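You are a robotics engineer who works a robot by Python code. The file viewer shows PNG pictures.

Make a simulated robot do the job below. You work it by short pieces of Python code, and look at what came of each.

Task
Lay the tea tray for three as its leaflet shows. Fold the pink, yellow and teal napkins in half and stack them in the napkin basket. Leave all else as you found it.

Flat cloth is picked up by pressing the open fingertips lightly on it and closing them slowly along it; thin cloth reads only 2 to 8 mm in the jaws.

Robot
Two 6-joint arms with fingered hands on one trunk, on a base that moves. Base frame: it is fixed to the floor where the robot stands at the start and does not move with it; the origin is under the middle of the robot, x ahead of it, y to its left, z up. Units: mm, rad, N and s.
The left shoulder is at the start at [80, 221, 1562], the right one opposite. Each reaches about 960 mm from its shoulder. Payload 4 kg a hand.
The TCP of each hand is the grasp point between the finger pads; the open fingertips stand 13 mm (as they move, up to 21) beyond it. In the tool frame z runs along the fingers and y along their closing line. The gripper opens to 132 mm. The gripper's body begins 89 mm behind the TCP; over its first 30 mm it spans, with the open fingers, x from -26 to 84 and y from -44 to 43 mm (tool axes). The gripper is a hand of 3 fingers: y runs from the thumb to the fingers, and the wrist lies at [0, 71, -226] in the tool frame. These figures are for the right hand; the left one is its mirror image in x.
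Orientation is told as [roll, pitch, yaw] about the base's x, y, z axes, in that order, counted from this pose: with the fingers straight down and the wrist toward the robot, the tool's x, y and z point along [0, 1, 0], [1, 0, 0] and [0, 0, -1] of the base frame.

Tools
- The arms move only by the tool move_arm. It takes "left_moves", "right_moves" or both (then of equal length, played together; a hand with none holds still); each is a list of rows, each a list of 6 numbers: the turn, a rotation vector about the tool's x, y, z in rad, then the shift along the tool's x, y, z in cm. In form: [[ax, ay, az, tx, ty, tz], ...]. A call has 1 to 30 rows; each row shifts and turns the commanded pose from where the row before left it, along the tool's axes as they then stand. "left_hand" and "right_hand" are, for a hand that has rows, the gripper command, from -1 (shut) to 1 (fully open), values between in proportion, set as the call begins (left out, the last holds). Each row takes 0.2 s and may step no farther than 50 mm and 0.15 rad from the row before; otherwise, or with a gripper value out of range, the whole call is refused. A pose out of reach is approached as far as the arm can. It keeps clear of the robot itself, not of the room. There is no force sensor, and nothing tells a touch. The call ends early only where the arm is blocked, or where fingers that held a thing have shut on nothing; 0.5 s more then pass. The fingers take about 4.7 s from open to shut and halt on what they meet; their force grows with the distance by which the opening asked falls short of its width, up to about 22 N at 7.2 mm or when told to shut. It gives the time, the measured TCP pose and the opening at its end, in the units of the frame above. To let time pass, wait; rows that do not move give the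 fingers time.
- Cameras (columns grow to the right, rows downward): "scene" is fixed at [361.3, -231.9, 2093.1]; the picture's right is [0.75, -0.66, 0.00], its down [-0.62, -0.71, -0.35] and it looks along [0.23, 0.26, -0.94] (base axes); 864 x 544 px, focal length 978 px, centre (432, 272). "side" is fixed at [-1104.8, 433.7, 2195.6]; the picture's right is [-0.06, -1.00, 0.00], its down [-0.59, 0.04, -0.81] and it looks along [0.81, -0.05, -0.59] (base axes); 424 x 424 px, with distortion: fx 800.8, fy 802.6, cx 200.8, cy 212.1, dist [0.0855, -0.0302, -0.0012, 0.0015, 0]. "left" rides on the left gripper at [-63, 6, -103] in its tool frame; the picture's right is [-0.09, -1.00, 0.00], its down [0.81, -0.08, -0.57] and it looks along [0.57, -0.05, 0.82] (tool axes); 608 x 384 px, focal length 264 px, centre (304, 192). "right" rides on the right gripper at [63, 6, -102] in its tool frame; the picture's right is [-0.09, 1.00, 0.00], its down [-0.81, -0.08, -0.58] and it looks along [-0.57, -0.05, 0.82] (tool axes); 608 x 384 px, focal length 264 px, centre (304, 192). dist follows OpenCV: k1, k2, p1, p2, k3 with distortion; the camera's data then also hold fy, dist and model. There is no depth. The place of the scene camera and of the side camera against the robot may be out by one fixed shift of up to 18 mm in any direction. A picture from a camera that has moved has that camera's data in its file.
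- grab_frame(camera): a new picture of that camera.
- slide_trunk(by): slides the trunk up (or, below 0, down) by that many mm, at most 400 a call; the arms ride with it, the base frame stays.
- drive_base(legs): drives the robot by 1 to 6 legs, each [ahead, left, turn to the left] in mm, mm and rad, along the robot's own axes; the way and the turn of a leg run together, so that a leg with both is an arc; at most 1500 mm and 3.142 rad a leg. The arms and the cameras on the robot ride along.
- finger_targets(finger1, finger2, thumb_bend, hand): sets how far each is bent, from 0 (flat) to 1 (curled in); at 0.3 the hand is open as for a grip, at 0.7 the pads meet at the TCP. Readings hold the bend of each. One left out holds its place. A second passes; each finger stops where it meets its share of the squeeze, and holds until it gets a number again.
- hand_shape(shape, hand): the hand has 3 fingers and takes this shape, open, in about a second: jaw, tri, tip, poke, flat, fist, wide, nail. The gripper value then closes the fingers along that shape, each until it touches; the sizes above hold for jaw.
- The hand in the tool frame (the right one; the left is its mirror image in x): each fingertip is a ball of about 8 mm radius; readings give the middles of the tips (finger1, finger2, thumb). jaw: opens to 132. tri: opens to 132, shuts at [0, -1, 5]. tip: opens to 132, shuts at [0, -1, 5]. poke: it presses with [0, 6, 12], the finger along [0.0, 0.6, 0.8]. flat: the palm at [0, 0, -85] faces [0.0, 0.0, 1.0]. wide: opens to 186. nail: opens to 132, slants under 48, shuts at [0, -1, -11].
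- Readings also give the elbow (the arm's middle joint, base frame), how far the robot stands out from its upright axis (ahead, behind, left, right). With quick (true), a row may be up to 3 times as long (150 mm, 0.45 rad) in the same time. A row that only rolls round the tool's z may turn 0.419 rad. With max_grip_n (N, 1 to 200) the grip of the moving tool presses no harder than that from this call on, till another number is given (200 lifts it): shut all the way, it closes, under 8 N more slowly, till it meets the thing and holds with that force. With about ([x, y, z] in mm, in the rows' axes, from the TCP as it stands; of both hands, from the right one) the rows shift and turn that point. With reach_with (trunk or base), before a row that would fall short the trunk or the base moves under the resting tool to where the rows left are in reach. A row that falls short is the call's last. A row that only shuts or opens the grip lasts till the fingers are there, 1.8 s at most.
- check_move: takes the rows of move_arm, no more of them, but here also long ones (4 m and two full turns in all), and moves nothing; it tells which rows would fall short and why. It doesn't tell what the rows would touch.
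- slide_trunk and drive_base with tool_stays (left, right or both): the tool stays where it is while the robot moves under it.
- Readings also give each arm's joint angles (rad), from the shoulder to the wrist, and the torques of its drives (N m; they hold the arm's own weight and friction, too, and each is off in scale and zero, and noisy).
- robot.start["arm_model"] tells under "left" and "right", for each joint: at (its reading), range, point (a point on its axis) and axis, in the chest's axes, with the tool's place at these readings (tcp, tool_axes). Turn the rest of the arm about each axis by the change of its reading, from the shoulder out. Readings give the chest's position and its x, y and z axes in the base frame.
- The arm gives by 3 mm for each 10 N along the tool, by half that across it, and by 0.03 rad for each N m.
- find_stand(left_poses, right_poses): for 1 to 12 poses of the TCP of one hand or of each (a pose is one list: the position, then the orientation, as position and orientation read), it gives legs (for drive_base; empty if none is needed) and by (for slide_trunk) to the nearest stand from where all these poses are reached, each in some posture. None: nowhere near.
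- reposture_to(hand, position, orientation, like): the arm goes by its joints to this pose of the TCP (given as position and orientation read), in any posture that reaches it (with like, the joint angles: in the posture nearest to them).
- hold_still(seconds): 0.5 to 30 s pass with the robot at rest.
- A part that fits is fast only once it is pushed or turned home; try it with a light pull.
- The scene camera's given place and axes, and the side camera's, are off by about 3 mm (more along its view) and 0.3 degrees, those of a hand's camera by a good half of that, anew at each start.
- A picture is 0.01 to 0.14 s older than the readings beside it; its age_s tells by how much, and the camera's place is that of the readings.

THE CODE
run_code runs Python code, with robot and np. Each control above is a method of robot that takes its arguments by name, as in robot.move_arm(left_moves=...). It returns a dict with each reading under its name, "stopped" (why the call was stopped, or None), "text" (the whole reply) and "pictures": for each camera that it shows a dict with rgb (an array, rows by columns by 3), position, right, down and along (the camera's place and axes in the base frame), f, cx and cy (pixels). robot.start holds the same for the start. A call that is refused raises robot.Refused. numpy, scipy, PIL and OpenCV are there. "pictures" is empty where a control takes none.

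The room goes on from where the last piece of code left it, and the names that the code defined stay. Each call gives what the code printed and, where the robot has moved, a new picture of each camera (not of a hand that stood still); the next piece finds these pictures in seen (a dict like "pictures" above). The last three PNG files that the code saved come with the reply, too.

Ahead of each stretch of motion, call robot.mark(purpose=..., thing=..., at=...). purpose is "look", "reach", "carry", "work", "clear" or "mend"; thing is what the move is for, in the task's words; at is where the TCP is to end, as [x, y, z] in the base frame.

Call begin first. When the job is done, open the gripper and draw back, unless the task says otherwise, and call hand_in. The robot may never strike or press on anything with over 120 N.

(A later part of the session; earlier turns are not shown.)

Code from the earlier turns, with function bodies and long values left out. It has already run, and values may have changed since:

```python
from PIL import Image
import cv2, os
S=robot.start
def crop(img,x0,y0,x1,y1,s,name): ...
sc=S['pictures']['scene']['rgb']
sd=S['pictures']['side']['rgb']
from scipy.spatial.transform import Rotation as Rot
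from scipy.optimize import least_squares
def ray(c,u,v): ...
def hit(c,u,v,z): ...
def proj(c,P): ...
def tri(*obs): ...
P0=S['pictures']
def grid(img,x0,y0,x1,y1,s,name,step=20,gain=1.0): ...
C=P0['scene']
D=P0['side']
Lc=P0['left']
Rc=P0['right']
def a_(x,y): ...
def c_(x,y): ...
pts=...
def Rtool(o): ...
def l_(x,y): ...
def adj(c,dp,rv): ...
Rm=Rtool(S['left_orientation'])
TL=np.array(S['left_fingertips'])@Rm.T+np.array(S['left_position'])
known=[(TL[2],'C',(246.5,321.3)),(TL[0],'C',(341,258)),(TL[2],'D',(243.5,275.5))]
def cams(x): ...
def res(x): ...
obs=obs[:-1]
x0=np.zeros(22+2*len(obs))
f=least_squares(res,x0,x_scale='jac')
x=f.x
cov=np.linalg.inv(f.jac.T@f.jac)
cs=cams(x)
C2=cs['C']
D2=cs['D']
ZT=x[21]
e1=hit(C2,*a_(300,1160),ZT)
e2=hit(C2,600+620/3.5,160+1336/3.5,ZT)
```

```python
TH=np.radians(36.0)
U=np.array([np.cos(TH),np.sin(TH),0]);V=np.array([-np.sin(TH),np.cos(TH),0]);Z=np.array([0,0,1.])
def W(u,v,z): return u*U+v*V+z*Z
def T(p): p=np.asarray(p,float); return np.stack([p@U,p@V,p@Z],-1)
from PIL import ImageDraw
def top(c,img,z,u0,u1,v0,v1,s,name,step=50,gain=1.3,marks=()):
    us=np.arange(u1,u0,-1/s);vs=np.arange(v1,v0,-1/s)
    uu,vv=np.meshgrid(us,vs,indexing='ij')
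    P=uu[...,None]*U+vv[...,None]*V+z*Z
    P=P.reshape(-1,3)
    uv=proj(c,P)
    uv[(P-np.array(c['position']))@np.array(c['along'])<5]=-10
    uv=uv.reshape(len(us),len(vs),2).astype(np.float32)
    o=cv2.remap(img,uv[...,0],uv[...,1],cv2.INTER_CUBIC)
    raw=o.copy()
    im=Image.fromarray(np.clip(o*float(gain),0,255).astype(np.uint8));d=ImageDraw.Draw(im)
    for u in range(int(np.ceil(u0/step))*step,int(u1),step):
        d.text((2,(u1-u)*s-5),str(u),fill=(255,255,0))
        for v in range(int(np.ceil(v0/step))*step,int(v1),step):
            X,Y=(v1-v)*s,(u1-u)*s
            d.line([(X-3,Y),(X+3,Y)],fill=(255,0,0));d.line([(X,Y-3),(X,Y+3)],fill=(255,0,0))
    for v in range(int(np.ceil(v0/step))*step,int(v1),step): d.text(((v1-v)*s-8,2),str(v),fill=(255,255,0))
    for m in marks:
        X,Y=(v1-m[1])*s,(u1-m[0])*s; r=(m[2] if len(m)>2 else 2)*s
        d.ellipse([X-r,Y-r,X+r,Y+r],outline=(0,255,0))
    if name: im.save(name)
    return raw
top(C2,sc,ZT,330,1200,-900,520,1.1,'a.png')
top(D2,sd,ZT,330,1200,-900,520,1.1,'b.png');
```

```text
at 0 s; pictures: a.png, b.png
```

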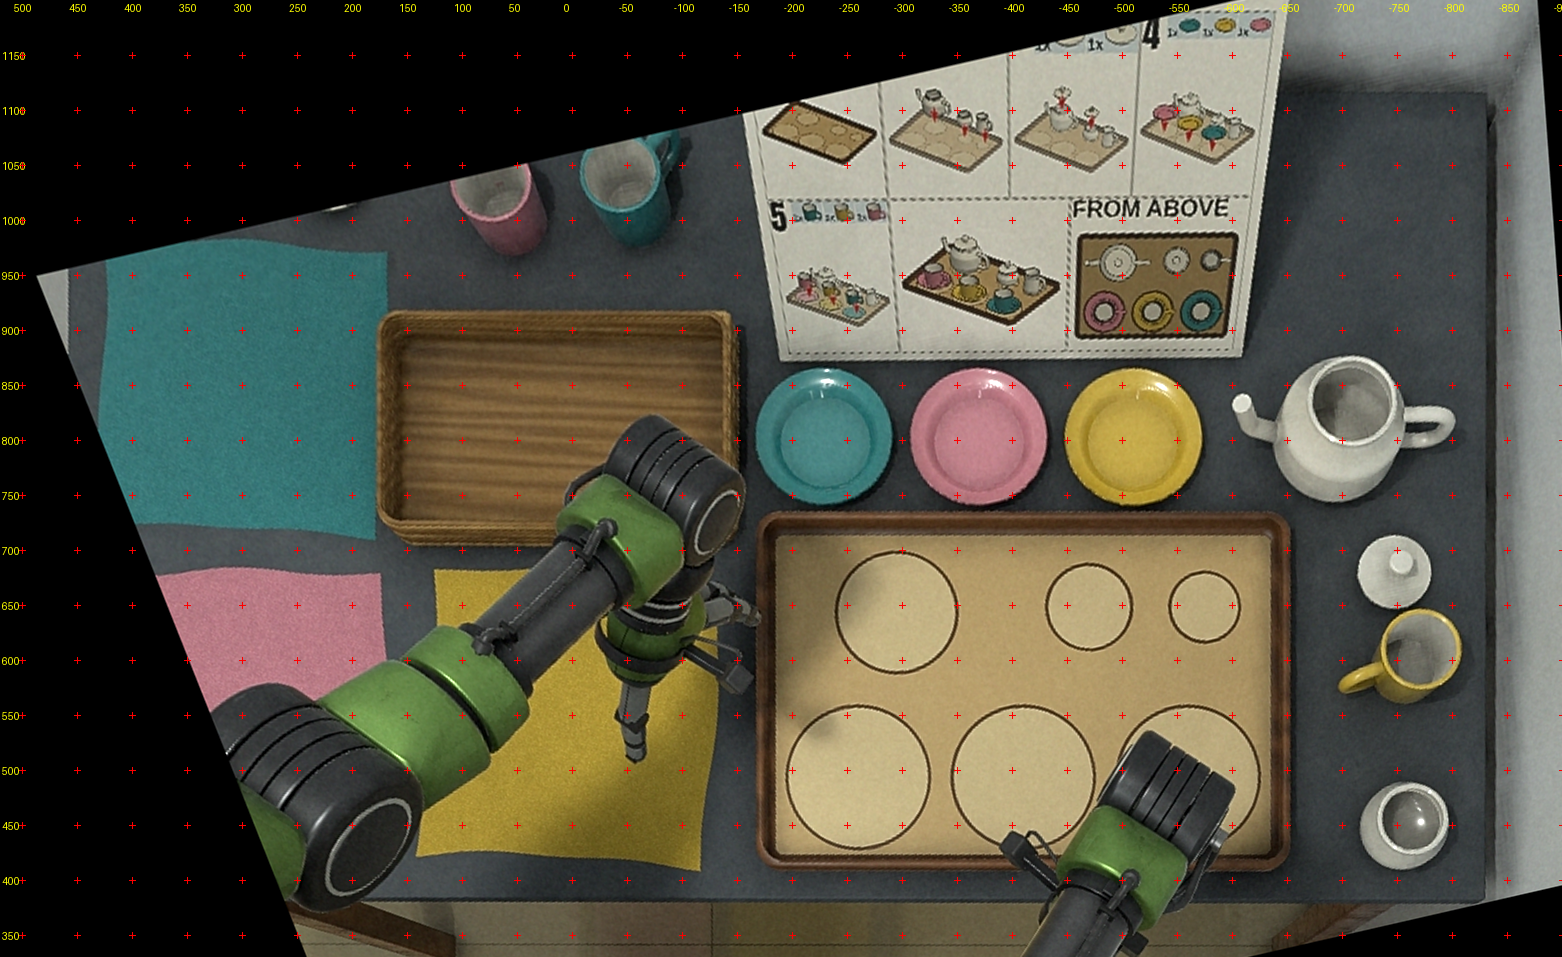

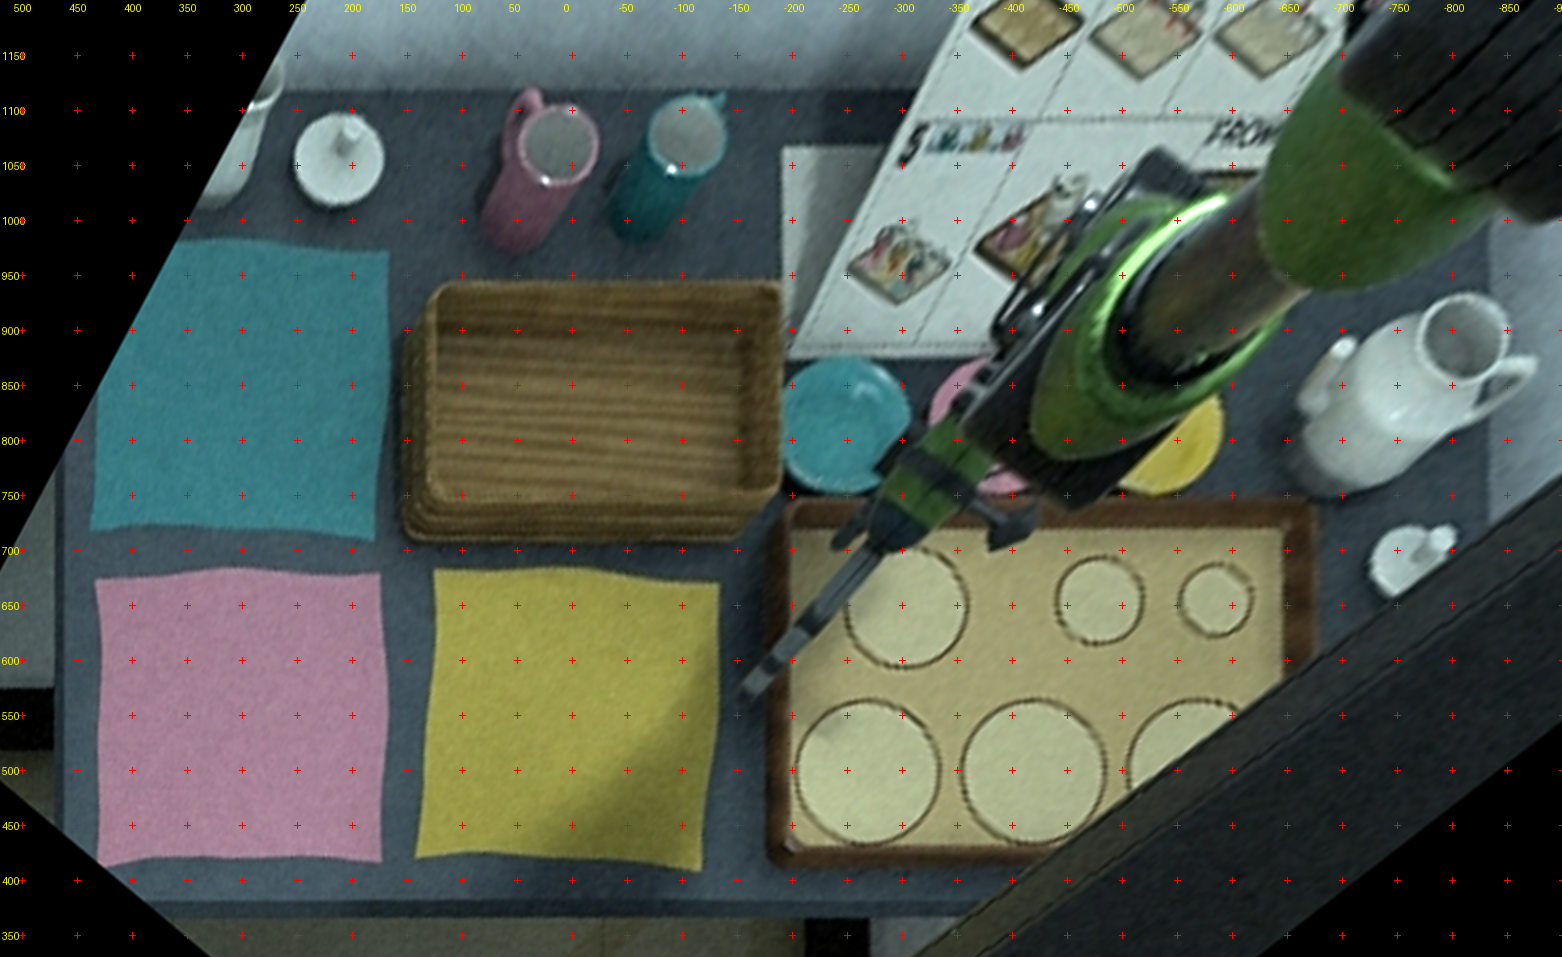

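```python
def grab(cam,n=1):
    acc=None
    for i in range(n):
        r=robot.grab_frame(camera=cam);p=r['pictures'][cam]
        acc=p['rgb'].astype(float) if acc is None else acc+p['rgb']
    p=dict(p);p['rgb']=(acc/n+.5).astype(np.uint8);return p
sc=grab('scene',6)['rgb'];sd=grab('side',8)['rgb']
# rectify the from-above panel
src=np.float32([[390+772/4,379/4],[390+1146/4,449/4],[390+1083/4,662/4],[390+720/4,592/4]])-.5
dst=np.float32([[50,50],[50+960,50],[50+960,50+640],[50,50+640]])
Hm=cv2.getPerspectiveTransform(src,dst)
Image.fromarray(np.clip(cv2.warpPerspective(sc,Hm,(1060,740),flags=cv2.INTER_LANCZOS4)*1.6,0,255).astype(np.uint8)).save('a.png')
grid(sd,0,180,140,290,10,'b.png',step=10,gain=1.4)
grid(sd,180,130,380,250,7,'c.png',step=10,gain=1.4)
```

```text
at 0 s; pictures: a.png, b.png, c.png
```

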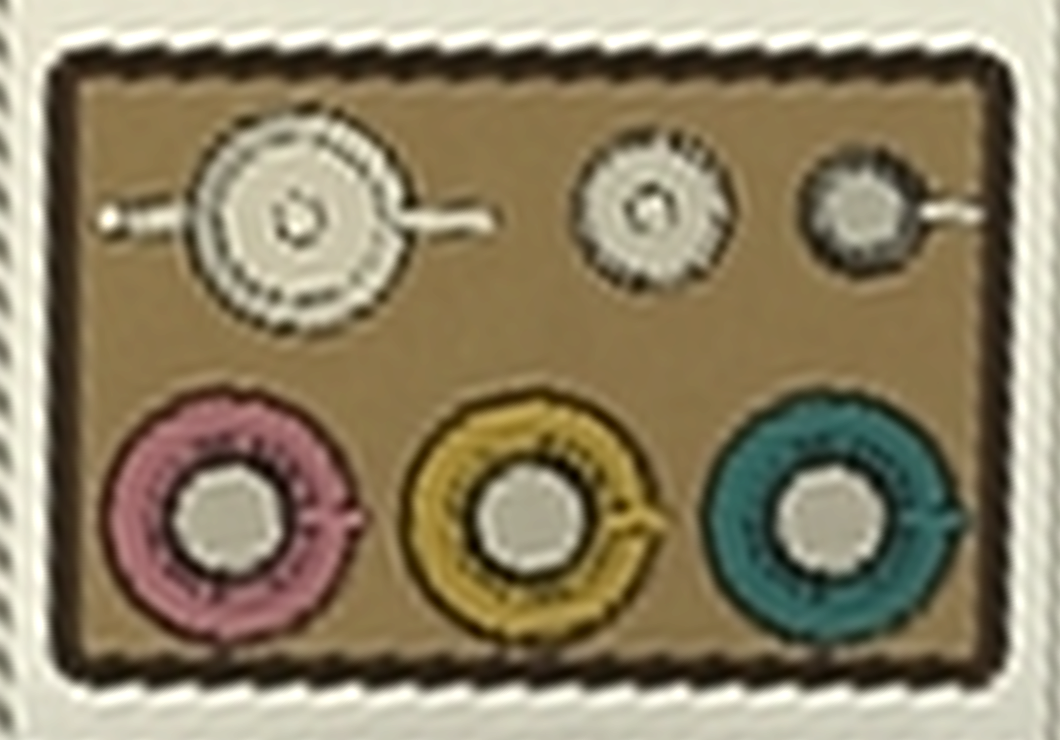

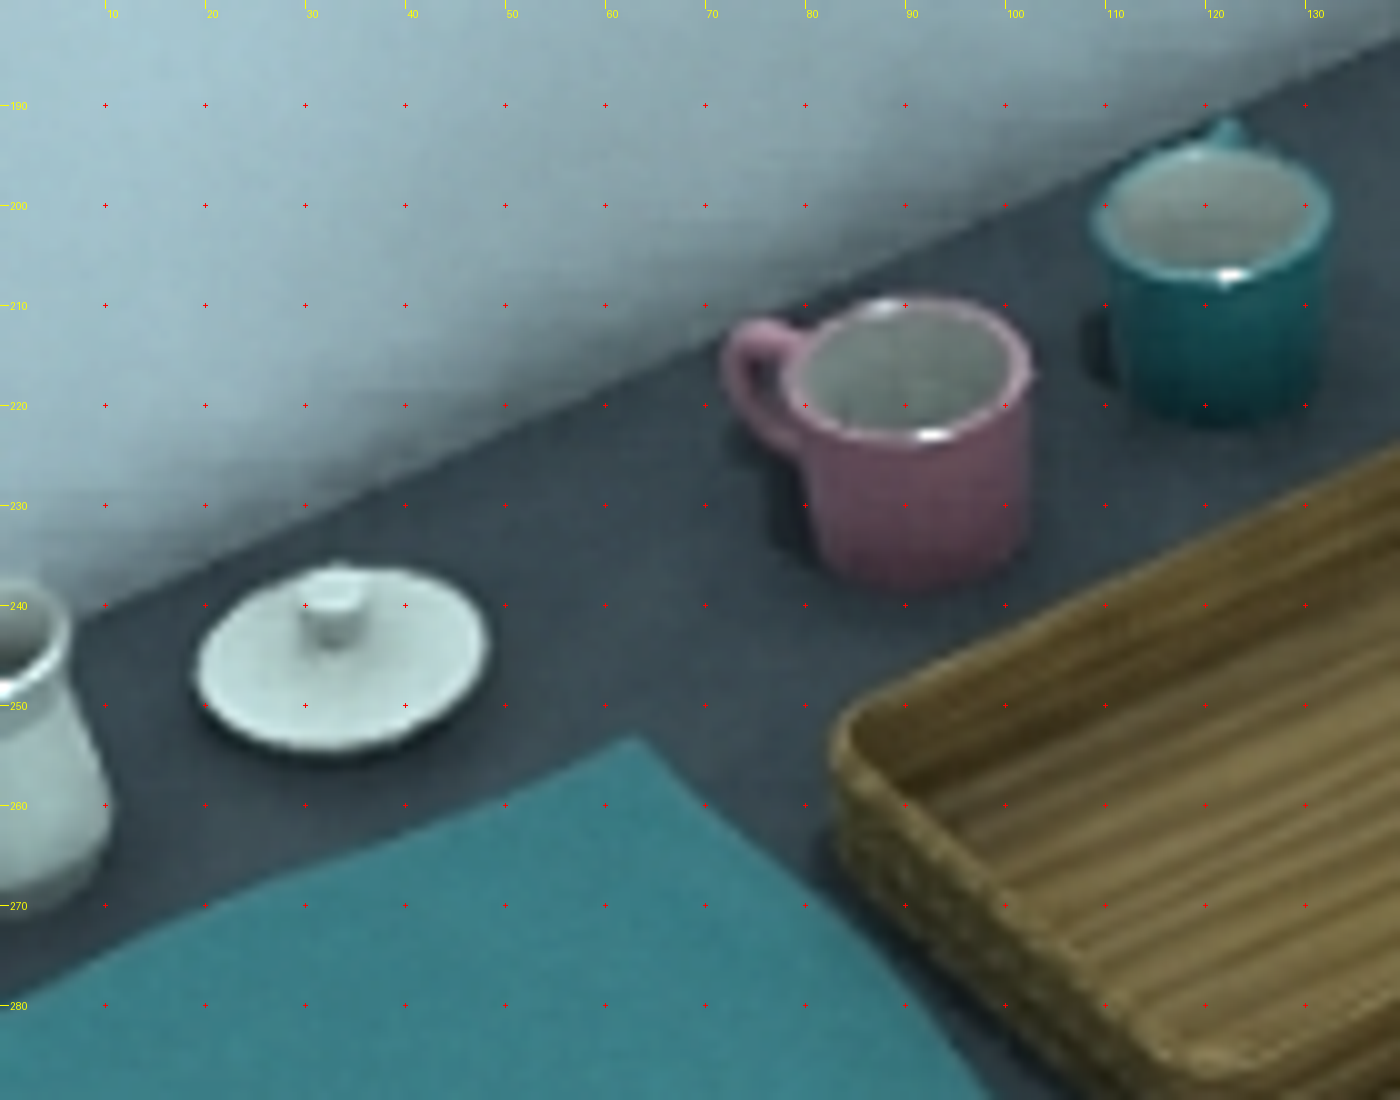

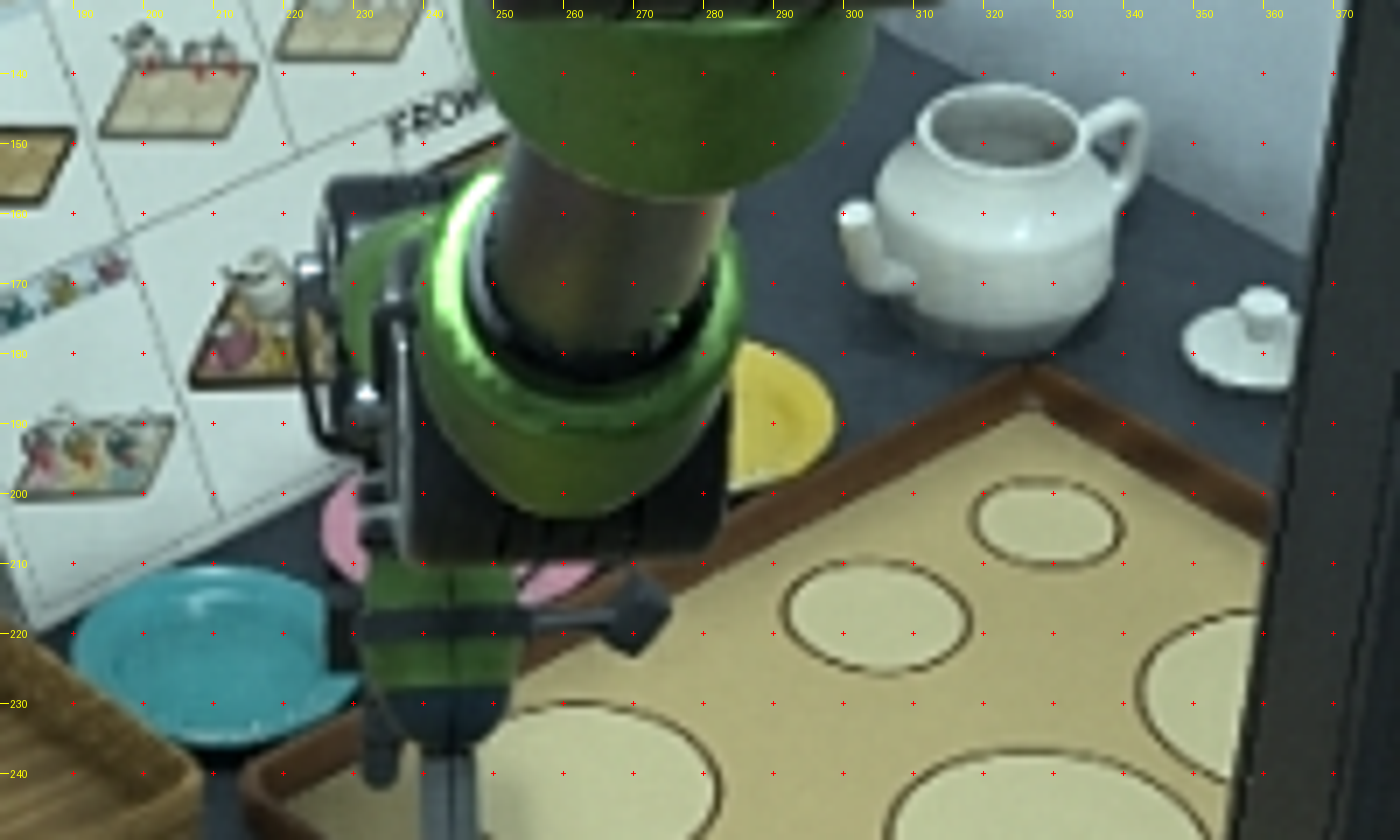

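```python
C2['rgb']=sc;D2['rgb']=sd
def circ(u,v,z,r,a=None):
    if a is None: a=np.linspace(0,2*np.pi,73)
    return (u+r*np.cos(a))[:,None]*U+(v+r*np.sin(a))[:,None]*V+z*Z
def fitcirc(views,x0,fix={}):
    # views: list of (cam, pts px); x=(u,v,z,r)
    free=[i for i in range(4) if i not in fix]
    def full(y):
        x=np.array(x0,float);x[free]=y
        for i,val in fix.items(): x[i]=val
        return x
    def r_(y):
        x=full(y);out=[]
        for c,ps in views:
            for p in ps:
                h=T(hit(c,p[0],p[1],x[2]));a=np.arctan2(h[1]-x[1],h[0]-x[0])
                q=proj(c,circ(*x,a=np.array([a,a+.01])));t=q[1]-q[0];t/=np.linalg.norm(t)
                out.append(t[0]*(p[1]-q[0,1])-t[1]*(p[0]-q[0,0]))
        return np.array(out)
    f=least_squares(r_,np.array(x0,float)[free],loss='soft_l1',f_scale=.5)
    return full(f.x).round(1),round(float(np.sqrt(np.mean(f.fun**2))),2)
from scipy.ndimage import map_coordinates,gaussian_filter
def edges(c,x,k=3,mode='grad',arc=(0,360),n=48,sign=0):
    img=gaussian_filter(c['rgb'].astype(float),(.6,.6,0))
    a=np.radians(np.linspace(arc[0],arc[1],n,endpoint=False))
    q=proj(c,circ(*x,a=a));q2=proj(c,circ(*x,a=a+.01));t=q2-q;t/=np.linalg.norm(t,axis=1)[:,None]
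    nn=np.stack([t[:,1],-t[:,0]],1);cen=proj(c,W(*x[:3]))[0]
    nn*=np.sign(((q-cen)*nn).sum(1))[:,None]
    s=np.arange(-k,k+.01,.1);out=[]
    for p,m in zip(q,nn):
        if not(2<p[0]<img.shape[1]-3 and 2<p[1]<img.shape[0]-3): continue
        L=p+s[:,None]*m
        val=np.stack([map_coordinates(img[...,j],[L[:,1],L[:,0]],order=3,prefilter=False) for j in range(3)],1)
        if mode=='dark': g=-val.sum(1)
        elif sign: g=sign*np.gradient(val.sum(1))
        else: g=np.linalg.norm(np.gradient(val,axis=0),axis=1)
        i=g.argmax()
        if 0<i<len(s)-1: out.append(L[i])
    return out
def autofit(specs,x0,fix={},ks=(4,2.5,2)):
    x=np.array(x0,float)
    for k in ks:
        vs=[(c,edges(c,x,k,**kw)) for c,kw in specs]
        x,e=fitcirc(vs,x,fix)
    return x,e,[len(v[1]) for v in vs]
def show(c,box,s,name,circs=(),pts=(),lines=(),gain=1.4):
    x0,y0,x1,y1=box
    a=np.clip(c['rgb'][y0:y1,x0:x1].astype(float)*gain,0,255).astype(np.uint8)
    im=Image.fromarray(a).resize((int((x1-x0)*s),int((y1-y0)*s)),Image.BICUBIC);d=ImageDraw.Draw(im)
    f=lambda q:[((p[0]-x0+.5)*s,(p[1]-y0+.5)*s) for p in q]
    for x in circs: d.line(f(proj(c,circ(*x))),fill=(255,0,0))
    for l in lines: d.line(f(proj(c,[W(*p) for p in l])),fill=(0,255,0))
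    for p in pts:
        X,Y=f(proj(c,W(*p)))[0];d.line([(X-4,Y),(X+4,Y)],fill=(0,255,0));d.line([(X,Y-4),(X,Y+4)],fill=(0,255,0))
    im.save(name)
G={}
dk={'mode':'dark'}
for k,x0 in {'m_pot':(643,-294,770,54),'m_sug':(647,-469,770,38),'m_jug':(647,-574,770,31),'m_1':(493,-260,770,64),'m_2':(493,-410,770,64)}.items():
    print(k,r:=autofit([(C2,dk),(D2,dk)],x0));G[k]=r[0]
print('m3',r:=autofit([(C2,dict(mode='dark',arc=(-150,70)))],(493,-560,770,64),fix={2:G['m_2'][2]}));G['m_3']=r[0]
def b2(x,y): return 600+x/3.5-.5,160+y/3.5-.5
def c2(x,y): return 180+x/7-.5,130+y/7-.5
def b3(x,y): return x/10-.5,180+y/10-.5
print('potrim',T(tri((C2,*b2(462,192)),(D2,*c2(1004,128)))[0]))
print('sugknob',T(tri((C2,*b2(527,533)),(D2,*c2(1264,300)))[0]))
print('tealcup',T(tri((C2,*a_(998,42)),(D2,*b3(1212,212)))[0]))
print('pinkcup',T(tri((C2,*a_(785,18)),(D2,*b3(907,368)))[0]))
print('tealsaucer',T(tri((C2,411,169),(D2,*c2(216,657)))[0]))
print('spout',T(tri((C2,*b2(225,147)),(D2,*c2(856,213)))[0]))
```

```text
m_pot (array([ 640.6, -295.5,  770.9,   54.5]), 0.29, [48, 41])
m_sug (array([ 645. , -469.2,  772.2,   38.5]), 0.21, [48, 48])
m_jug (array([ 644.7, -573.4,  773. ,   31.6]), 0.18, [48, 48])
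m_1 (array([ 491.5, -260.8,  770.9,   64.5]), 0.15, [48, 37])
m_2 (array([ 491.4, -409.8,  771.6,   64.4]), 0.18, [44, 37])
m3 (array([ 491.3, -558.7,  771.6,   64.4]), 0.09, [48])
potrim [ 786.795 -686.594  861.2  ]
sugknob [ 674.716 -742.862  802.1  ]
tealcup [1004.728  -58.793  822.6  ]
pinkcup [996.617  52.537 821.4  ]
tealsaucer [ 796.841 -231.109  776.3  ]
spout [ 789.023 -594.89   852.7  ]
at 0 s; pictures: none, as the robot has not moved
```

```python
Lc=grab('left',4);Rc=grab('right',4)
SH={'C':dict(C,rgb=sc,kind='C'),'D':dict(D,rgb=sd,kind='D'),'L0':dict(Lc,kind='L'),'R0':dict(Rc,kind='R')}
CAL=np.zeros(27)
def calcam(c,x=None):
    x=CAL if x is None else x;k=c['kind']
    if k=='C': return adj(c,x[0:3]+x[3:6],x[6:9])
    if k=='D': return adj(c,x[0:3]+x[9:12],x[12:15])
    B=np.stack([c['right'],c['down'],c['along']],1);o=15 if k=='L' else 21
    return adj(c,B@x[o:o+3],B@x[o+3:o+6])
PAR={'zt':762.,'zm':771.5}   # named scalars
OBS=[]  # (type, shot, names, data, sigma)
def addpt(name,views,z=None,x0=None,sig=.7):
    if x0 is None:
        if z: k=list(views)[0];x0=T(hit(calcam(SH[k]),*views[k],PAR[z]))
        else: x0=T(tri(*[(calcam(SH[k]),*uv) for k,uv in views.items()])[0])
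    PAR.setdefault(name+'.u',x0[0]);PAR.setdefault(name+'.v',x0[1])
    if not z: PAR.setdefault(name+'.z',x0[2])
    for k,uv in views.items(): OBS.append(('p',k,(name+'.u',name+'.v',z or name+'.z'),np.array(uv,float),sig))
def addcirc(name,x0,shot,ps,z=None,r=None,sig=.5):
    ns=(name+'.u',name+'.v',z or name+'.z',r or name+'.r')
    for n,val in zip(ns,x0): PAR.setdefault(n,float(val))
    OBS.append(('c',shot,ns,np.array(ps,float),sig*max(1,np.sqrt(len(ps)/8))))
def cres(c,x,ps):
    d=np.stack([ray(c,*p)[1] for p in ps]) if 'dist' in c else (lambda d:d)(np.array(c['along'])+(ps[:,:1]-c['cx'])/c['f']*np.array(c['right'])+(ps[:,1:]-c['cy'])/c['f']*np.array(c['down']))
    o=np.array(c['position']);h=T(o+d*((x[2]-o[2])/d[:,2:]))
    a=np.arctan2(h[:,1]-x[1],h[:,0]-x[0]);q=proj(c,circ(*x,a=a));t=proj(c,circ(*x,a=a+.01))-q;t/=np.linalg.norm(t,axis=1)[:,None]
    e=ps-q;return t[:,0]*e[:,1]-t[:,1]*e[:,0]
def undist(c,ps):
    if 'dist' not in c: return ps
    K=np.array([[c['f'],0,c['cx']],[0,c['fy'],c['cy']],[0,0,1.]])
    n=cv2.undistortPoints(ps.reshape(-1,1,2),K,np.array(c['dist'],float)).reshape(-1,2)
    return n*c['f']+[c['cx'],c['cy']]
def nodist(c): return {k:v for k,v in c.items() if k not in('dist','fy','rgb')}
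PRI=np.r_[[10]*3,[2.5]*3,[.004]*3,[2.5]*3,[.004]*3,[1.3]*3,[.0025]*3,[1.3]*3,[.0025]*3]
KNOWN=[];PRIORS={}
def bundle(verbose=True):
    global CAL,C2,D2,ZT
    names=list(PAR);ix={n:i for i,n in enumerate(names)}
    ob=[(t,k,[ix[n] for n in ns],undist(SH[k],d.reshape(-1,2)),s) for t,k,ns,d,s in OBS]
    used=set(o[1] for o in OBS)|set(k[1] for k in KNOWN);nd={k:nodist(SH[k]) for k in used}
    kn=[(p,k,undist(SH[k],np.array([uv],float))[0],s) for p,k,uv,s in KNOWN]
    def r_(y):
        cs={k:calcam(c,y[:27]) for k,c in nd.items()};p=y[27:];r=[y[:27]/PRI]
        for t,k,ii,d,s in ob:
            r.append((proj(cs[k],W(*p[ii]))[0]-d[0])/s if t=='p' else cres(cs[k],p[ii],d)/s)
        for P,k,uv,s in kn: r.append((proj(cs[k],P)[0]-uv)/s)
        for n,(m,s) in PRIORS.items(): r.append([(p[ix[n]]-m)/s])
        return np.concatenate(r)
    f=least_squares(r_,np.r_[CAL,[PAR[n] for n in names]],x_scale=np.r_[PRI,np.ones(len(names))],loss='soft_l1',f_scale=1.5)
    CAL=f.x[:27].copy();sd_=np.sqrt(np.diag(np.linalg.pinv(f.jac.T@f.jac)))
    for n in names: PAR[n]=f.x[27+ix[n]]
    C2=calcam(SH['C']);D2=calcam(SH['D']);ZT=PAR['zt']
    if verbose: print('cost',round(f.cost,1),'n',len(f.fun),'cal',CAL,'\nzt %.1f±%.1f zm %.1f±%.1f'%(ZT,sd_[27+ix['zt']],PAR['zm'],sd_[27+ix['zm']]))
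    return dict(zip(names,sd_[27:]))
def get(name): return {k[len(name)+1:]:round(float(v),1) for k,v in PAR.items() if k.startswith(name+'.')}
CAL[:15]=x[:15]
for i,o in enumerate(obs): addpt('n%d'%i,{{'L':'L0'}.get(k,k):uv for k,uv in o.items()},z='zt')
KNOWN+= [(p,k,uv,1.5) for p,k,uv in known]
for k in ['m_pot','m_sug','m_jug','m_1','m_2','m_3']:
    r='rs' if k[2].isdigit() else None
    addcirc(k,G[k],'C',edges(C2,G[k],2,mode='dark',arc=(-150,70) if k=='m_3' else (0,360)),z='zm',r=r,sig=.3)
    if k!='m_3': addcirc(k,G[k],'D',edges(D2,G[k],2,mode='dark',arc=(-170,60) if k=='m_pot' else (0,360)),z='zm',r=r,sig=.3)
def darkpts(c,pl):
    img=gaussian_filter(c['rgb'].astype(float).sum(2),1.0);out=[]
    for (x,y,ax) in pl:
        s=np.arange(-5,5.01,.1);L=np.array([x,y])+s[:,None]*np.array([1,0] if ax=='x' else [0,1])
        out.append(L[map_coordinates(img,[L[:,1],L[:,0]],order=3).argmin()])
    return out
pR=darkpts(Rc,[(488,4,'x'),(470,27,'x'),(458,52,'x'),(452,80,'x'),(455,104,'x'),(505,133,'y'),(530,129,'y'),(560,115,'y'),(585,97,'y'),(602,79,'y')])
pL=darkpts(Lc,[(5,26,'y'),(25,35,'y'),(50,39,'y'),(75,36,'y'),(92,27,'y'),(105,10,'x')])
addcirc('m_3',G['m_3'],'R0',pR,z='zm',r='rs');addcirc('m_pot',G['m_pot'],'L0',pL,z='zm')
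bundle()
for k in G: print(k,get(k))
show(calcam(SH['R0']),(300,0,608,300),3,'a.png',circs=[(PAR['m_3.u'],PAR['m_3.v'],PAR['zm'],PAR['rs'])])
```

```text
cost 21.1 n 580 cal [ 6.352 -0.337  4.519  0.319 -0.32   0.23  -0.005 -0.001 -0.001  0.048  0.298  0.041  0.     0.003 -0.001  0.039 -0.281  0.09  -0.001 -0.001  0.001
  1.298 -0.478 -1.842  0.001  0.002  0.   ] 
zt 760.0±1.5 zm 766.7±1.5
m_pot {'u': 640.8, 'v': -296.6, 'r': 55.0}
m_sug {'u': 645.7, 'v': -472.1, 'r': 38.9}
m_jug {'u': 645.7, 'v': -577.5, 'r': 31.9}
m_1 {'u': 490.4, 'v': -261.5}
m_2 {'u': 490.4, 'v': -411.9}
m_3 {'u': 490.2, 'v': -562.3}
at 0 s; pictures: a.png
```

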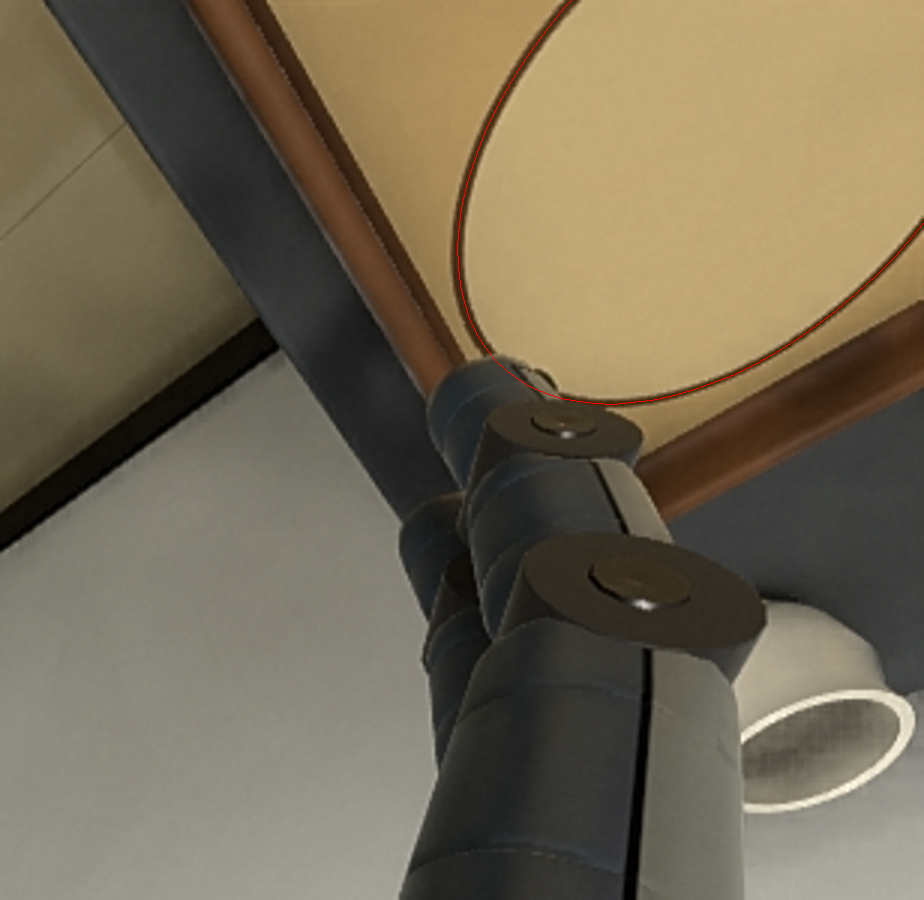

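```python
al={}
print('potrim',r:=autofit([(C2,{}),(D2,{})],(787,-690,858,37),ks=(2,1.5)));G['potrim']=r[0]
print('sauT',r:=autofit([(C2,{}),(D2,dict(arc=(-30,200)))],(797,-231,774,61)));G['sauT']=r[0]
print('sauP',r:=autofit([(C2,{})],(797,-371,774,61),fix={2:G['sauT'][2]}));G['sauP']=r[0]
print('sauY',r:=autofit([(C2,{})],(797,-510,774,61),fix={2:G['sauT'][2]}));G['sauY']=r[0]
print('cupT',r:=autofit([(C2,{'sign':-1}),(D2,{'sign':-1})],(1005,-58,820,33),ks=(2,1.5)));G['cupT']=r[0]
print('cupP',r:=autofit([(C2,{'sign':-1}),(D2,{'sign':-1})],(997,54,820,33),ks=(2,1.5)));G['cupP']=r[0]
print('cupY',r:=autofit([(C2,{'sign':-1})],(592,-757,820,34),fix={2:G['cupT'][2]}));G['cupY']=r[0]
print('slid',r:=autofit([(C2,{'sign':-1}),(D2,dict(sign=-1,arc=(30,190)))],(676,-746,772,33)));G['slid']=r[0]
print('plid',r:=autofit([(D2,dict(sign=-1))],(1045,222,772,40),fix={2:G['slid'][2]}));G['plid']=r[0]
R2=calcam(SH['R0'])
print('sug',r:=fitcirc([(C2,[b2(*p) for p in [(487,1020),(404,1098),(487,1189),(571,1108),(428,1042),(545,1043),(548,1166),(428,1163)]]),(R2,[(300+x/3-.5,y/3-.5) for x,y in [(770,710),(810,695),(860,689),(900,697),(914,718),(900,752),(860,783),(800,806),(760,811)]])],(445,-745,810,31)));G['sug']=r[0]
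cc=[G[k] for k in G if not k.startswith('m_')]
show(C2,(540,150,820,520),3.2,'a.png',circs=cc+[(G['potrim'][0],G['potrim'][1],z,r) for z,r in [(790,56),(820,56),(760,45)]]+[(G['sug'][0],G['sug'][1],z,r) for z,r in [(785,39)]])
show(D2,(0,130,380,290),4,'b.png',circs=cc+[(G['potrim'][0],G['potrim'][1],z,r) for z,r in [(790,56),(820,56),(760,45)]])
```

```text
potrim (array([ 791.7, -691.9,  855.2,   36.1]), 0.53, [42, 46])
sauT (array([ 796.4, -231.7,  777. ,   61.7]), 0.46, [48, 48])
sauP (array([ 796.1, -371.7,  777. ,   61.8]), 0.18, [48])
sauY (array([ 795.8, -511.8,  777. ,   61.9]), 0.19, [48])
cupT (array([1007.1,  -58.8,  817.8,   34.8]), 0.36, [35, 48])
cupP (array([999.4,  54.1, 818.3,  35.4]), 0.23, [26, 48])
cupY (array([ 590.1, -760.8,  817.8,   35.3]), 0.14, [48])
slid (array([ 677.3, -750.5,  767.8,   33.4]), 0.26, [48, 41])
plid (array([1046.6,  218.3,  767.8,   40.5]), 0.15, [48])
sug (array([ 442.8, -756.1,  809.4,   31.2]), 0.63)
at 0 s; pictures: a.png, b.png
```

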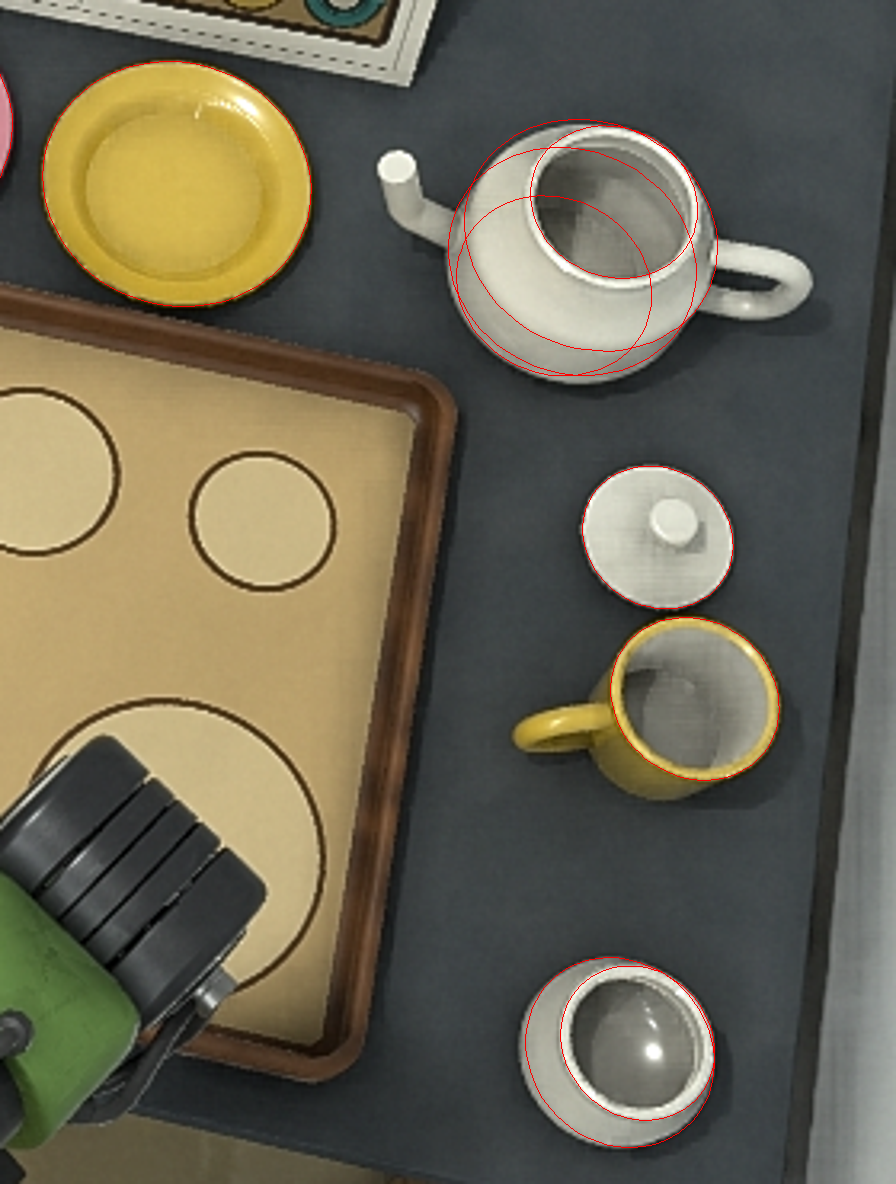

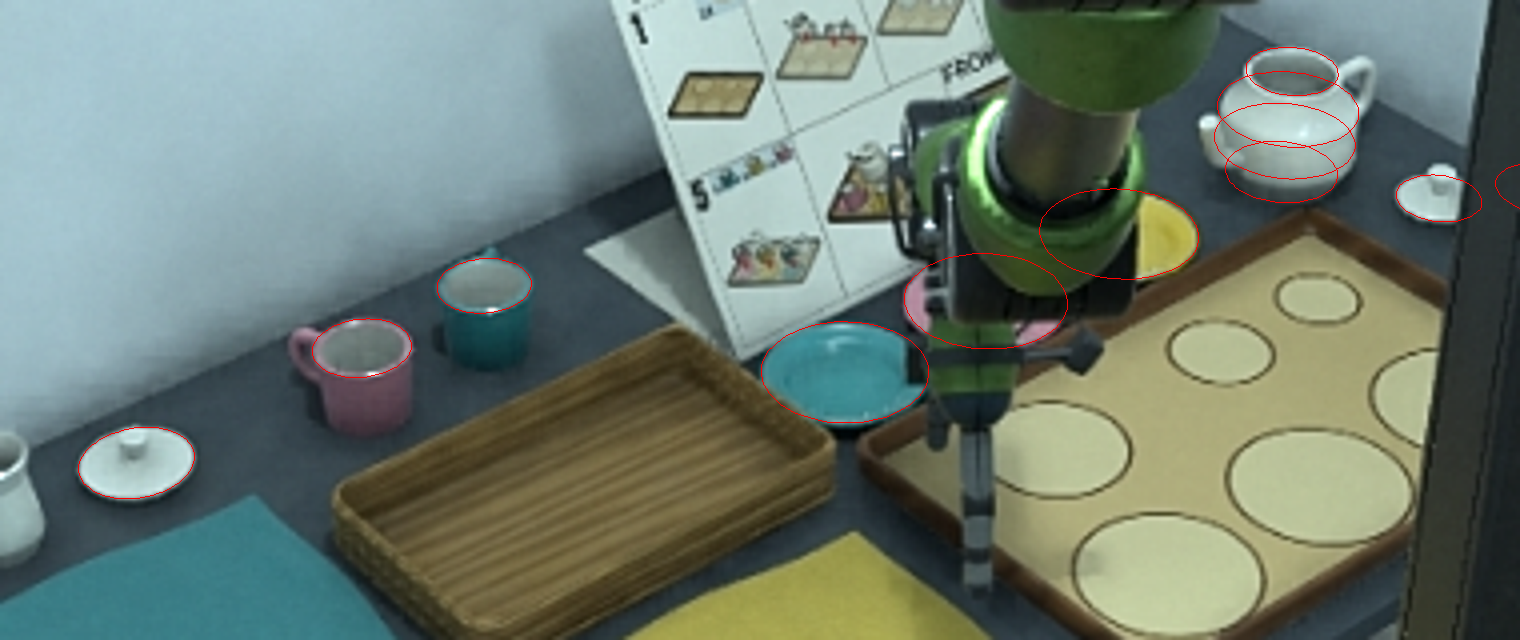

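```python
AM=S['arm_model'];JI=[0,1,3,4,5,6]
def rotm(a,t):
    K=np.array([[0,-a[2],a[1]],[a[2],0,-a[0]],[-a[1],a[0],0]]);return np.eye(3)+np.sin(t)*K+(1-np.cos(t))*K@K
ARM={}
for h in AM:
    m=AM[h];ax=np.array(m['axis'])[JI];ax/=np.linalg.norm(ax,axis=1)[:,None]
    ARM[h]=dict(at=np.array(m['at'])[JI],rg=np.array(m['range'])[JI],pt=np.array(m['point'])[JI],ax=ax,tcp=np.array(m['tcp']),R=Rot.from_matrix(np.array(m['tool_axes']).T).as_matrix())
def fk(h,q):
    m=ARM[h];Rm=np.eye(3);t=np.zeros(3);ps=[];axs=[]
    for i in range(6):
        p=Rm@m['pt'][i]+t;a=Rm@m['ax'][i];ps.append(p);axs.append(a)
        Q=rotm(a,q[i]-m['at'][i]);Rm=Q@Rm;t=Q@(t-p)+p
    return Rm@m['tcp']+t,Rm@m['R'],np.array(ps),np.array(axs)
def ik(h,p,Rm,q0,it=40,lim=True):
    q=np.array(q0,float);m=ARM[h]
    for _ in range(it):
        p1,R1,ps,axs=fk(h,q);e=np.r_[(p-p1)/300,Rot.from_matrix(Rm@R1.T).as_rotvec()]
        if np.linalg.norm(e)<1e-4: break
        J=np.r_[np.cross(axs,p1-ps).T/300,axs.T]
        dq=J.T@np.linalg.solve(J@J.T+1e-4*np.eye(6),e);dq*=min(1,.5/np.abs(dq).max());q+=dq
        q[2]=max(q[2],.02)
    mar=np.minimum(q-m['rg'][:,0],m['rg'][:,1]-q)
    return q,np.linalg.norm(e),mar
RT=Rot.from_euler('z',TH).as_matrix()
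R0=np.array([[0,1,0],[1,0,0],[0,0,-1.]])
def ori(yaw=0,pitch=0,roll=0):
    "table-frame: yaw of tool y from +u (deg, left positive); then lean: pitch>0 points the fingers toward +u, roll>0 toward +v"
    return RT@Rot.from_euler('xy',[roll,-pitch],degrees=True).as_matrix()@Rot.from_euler('z',yaw,degrees=True).as_matrix()@R0
def chest(st):
    u,v,z,hd=st;Rc_=Rot.from_euler('z',TH+np.radians(hd)).as_matrix()
    return W(u,v,z)+Rc_@np.array([5,0,0]),Rc_
def iks(h,st,p,Rm,q0=None):
    c,Rc_=chest(st);return ik(h,Rc_.T@(W(*p)-c),Rc_.T@Rm,ARM[h]['at'] if q0 is None else q0)
def allik(h,st,p,Rm):
    out=[]
    for a in [0,1.5,-1.5,2.8,-2.8]:
      for b in [-1,1]:
        q,e,mar=iks(h,st,p,Rm,[0,.7,.8,a,b,-a])
        q[[3,5]]=(q[[3,5]]+np.pi)%(2*np.pi)-np.pi
        m=ARM[h];mar=np.minimum(q-m['rg'][:,0],m['rg'][:,1]-q)
        if e<1e-3 and not any(np.abs(q-o[0]).max()<.05 for o in out): out.append((q,mar.min()))
    return out
# base shape from the right camera and the scene camera
for z in (200,300,350):
    print(z,[hit(R2,*uv,z)[:2].round() for uv in [(175,10),(174,60),(150,78),(60,85),(10,58),(60,40),(30,0)]],[hit(C2,*uv,z)[:2].round() for uv in [(140,543),(200,513),(262,540)]])
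for uv in [(374,119),(383,150),(353,366),(346,379),(334,329)]:
    o,d=ray(D2,*uv);print(uv,[(o+d*(X-o[0])/d[0]).round() for X in(-250,-150,-50,50)])
for u in (500,650,800,1000):
  for yaw in (0,45,90,135,180):
    print(u,yaw,[(q.round(1).tolist(),round(m,2)) for q,m in allik('left',(200,0,1400,0),(u,221,800),ori(yaw)) if m>-.3])
```

```text
200 [array([221., -94.]), array([ 176., -203.]), array([  91., -242.]), array([-177., -236.]), array([-270., -157.]), array([-106., -129.]), array([-126.,  -41.])] [array([ 69., 246.]), array([186., 216.]), array([244., 100.])]
300 [array([262., -97.]), array([ 222., -192.]), array([ 147., -226.]), array([ -87., -221.]), array([-168., -152.]), array([ -25., -128.]), array([-43., -51.])] [array([ 85., 221.]), array([196., 193.]), array([251.,  82.])]
350 [array([282., -98.]), array([ 245., -187.]), array([ 176., -219.]), array([ -42., -214.]), array([-117., -150.]), array([  16., -127.]), array([ -1., -55.])] [array([ 93., 208.]), array([201., 181.]), array([254.,  74.])]
(374, 119) [array([-250.,  165., 1706.]), array([-150.,  133., 1648.]), array([ -50.,  102., 1590.]), array([  50.,   70., 1532.])]
(383, 150) [array([-250.,  148., 1661.]), array([-150.,  114., 1597.]), array([ -50.,   80., 1534.]), array([  50.,   46., 1470.])]
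(353, 366) [array([-250.,  141., 1268.]), array([-150.,  107., 1158.]), array([ -50.,   73., 1048.]), array([ 50.,  38., 938.])]
(346, 379) [array([-250.,  149., 1239.]), array([-150.,  116., 1126.]), array([ -50.,   82., 1013.]), array([ 50.,  49., 899.])]
(334, 329) [array([-250.,  179., 1349.]), array([-150.,  149., 1249.]), array([ -50.,  119., 1149.]), array([  50.,   89., 1049.])]
500 0 []
500 45 [([0.2, -0.3, 2.0, 0.5, -2.2, 0.8], np.float64(-0.21)), ([0.2, -0.3, 2.0, -2.7, 2.2, -2.4], np.float64(-0.21))]
500 90 [([0.3, -0.4, 2.0, 0.7, -1.8, 1.4], np.float64(0.18)), ([0.3, -0.4, 2.0, -2.5, 1.8, -1.8], np.float64(0.18))]
500 135 [([0.3, -0.6, 2.1, 0.6, -1.3, 2.0], np.float64(0.43)), ([0.3, -0.6, 2.1, -2.5, 1.3, -1.2], np.float64(0.35))]
500 180 [([0.0, -0.6, 2.2, 0.0, -0.8, 3.1], np.float64(-0.14)), ([0.0, -0.6, 2.2, -3.1, 0.8, -0.0], np.float64(-0.28))]
650 0 []
650 45 [([0.1, 0.1, 1.6, 0.5, -2.2, 0.9], np.float64(-0.18)), ([0.1, 0.1, 1.6, -2.6, 2.2, -2.3], np.float64(-0.18))]
650 90 [([0.2, -0.0, 1.7, 0.7, -1.8, 1.5], np.float64(0.23)), ([0.2, -0.0, 1.7, -2.4, 1.8, -1.6], np.float64(0.23))]
650 135 [([0.2, -0.2, 1.8, 0.6, -1.3, 2.1], np.float64(0.72)), ([0.2, -0.2, 1.8, -2.6, 1.3, -1.0], np.float64(0.29))]
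650 180 [([0.0, -0.2, 1.9, 0.0, -1.0, 3.1], np.float64(-0.14)), ([0.0, -0.2, 1.9, -3.1, 1.0, -0.0], np.float64(-0.28))]
800 0 [([0.0, 0.7, 0.7, -0.0, -2.1, -0.0], np.float64(-0.06)), ([0.0, 0.7, 0.7, 3.1, 2.1, 3.1], np.float64(-0.28))]
800 45 [([0.1, 0.6, 0.9, 0.5, -2.0, 0.8], np.float64(0.04)), ([0.1, 0.6, 0.9, -2.7, 2.0, -2.4], np.float64(0.04))]
800 90 [([0.1, 0.4, 1.1, 0.7, -1.6, 1.5], np.float64(0.37)), ([0.1, 0.4, 1.1, -2.4, 1.6, -1.7], np.float64(0.37))]
800 135 [([0.1, 0.2, 1.4, 0.6, -1.2, 2.2], np.float64(0.81)), ([0.1, 0.2, 1.4, -2.6, 1.2, -1.0], np.float64(0.29))]
800 180 [([0.0, 0.2, 1.5, 0.0, -0.9, 3.1], np.float64(-0.14)), ([0.0, 0.2, 1.5, -3.1, 0.9, -0.0], np.float64(-0.28))]
1000 0 []
1000 45 []
1000 90 []
1000 135 []
1000 180 []
at 0 s; pictures: none, as the robot has not moved
```

```python
print('leg L',T(hit(C2,95,410,0)),T(hit(C2,90,424,0)),'leg R',T(hit(C2,632,538,0)))
for uv in [(0,368),(45,376),(40,385),(0,375)]:
    o,d=ray(C2,*uv);print(uv,[T(o+d*(z-o[2])/d[2]).round() for z in (0,200,400,600,700)])
print('right wall',[T(hit(R2,*uv,0)).round() for uv in [(385,106),(258,200)]],[T(hit(C2,*uv,0)).round() for uv in [(820,100),(785,530)]])
print('back wall',[T(hit(D2,*uv,0)).round() for uv in [(0,415),(40,388)]], 'chair',[T(hit(R2,*uv,0)).round() for uv in [(193,148),(248,189)]])
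print('jug',[T(hit(D2,*b3(-5,640),z)).round() for z in (830,840,850)],T(hit(D2,*b3(15,850),762)))
def rpy(Rm): return Rot.from_matrix(Rm@R0.T).as_euler('xyz').tolist()
def pose(p,Rm): return W(*p).tolist()+rpy(Rm)
for h in ('left','right'):
  for yaw in (-90,90):
    r=robot.find_stand(**{h+'_poses':[pose((1040,330,815),ori(yaw))]})
    print(h,yaw,r['text'])
grid(sd,230,0,424,424,3,'a.png',gain=1.8)
```

```text
leg L [448.706 403.187   0.   ] [417.233 403.312   0.   ] leg R [ 441.296 -775.279    0.   ]
(0, 368) [array([491., 639.,   0.]), array([460., 539., 200.]), array([428., 440., 400.]), array([397., 340., 600.]), array([381., 291., 700.])]
(45, 376) [array([496., 536.,   0.]), array([464., 446., 200.]), array([432., 357., 400.]), array([400., 267., 600.]), array([384., 222., 700.])]
(40, 385) [array([475., 539.,   0.]), array([445., 449., 200.]), array([415., 359., 400.]), array([385., 269., 600.]), array([370., 224., 700.])]
(0, 375) [array([476., 633.,   0.]), array([446., 534., 200.]), array([416., 435., 400.]), array([386., 336., 600.]), array([371., 287., 700.])]
right wall [array([ 398., -846.,    0.]), array([-289., -834.,    0.])] [array([ 1575., -1066.,     0.]), array([  528., -1084.,     0.])]
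back wall [array([1206.,  362.,    0.]), array([1223.,  197.,    0.])] chair [array([-293., -471.,    0.]), array([-277., -760.,    0.])]
jug [array([1040.,  321.,  830.]), array([1028.,  326.,  840.]), array([1016.,  331.,  850.])] [1036.237  328.093  762.   ]
left -90 legs: [[225.0, 225.0, 0.0]]
by: -300.0
left 90 legs: [[225.0, 975.0, 0.0]]
by: -100.0
right -90 legs: [[225.0, 975.0, 0.0]]
by: -100.0
right 90 legs: [[225.0, 975.0, 0.0]]
by: -100.0
at 0 s; pictures: scene, side, a.png
```

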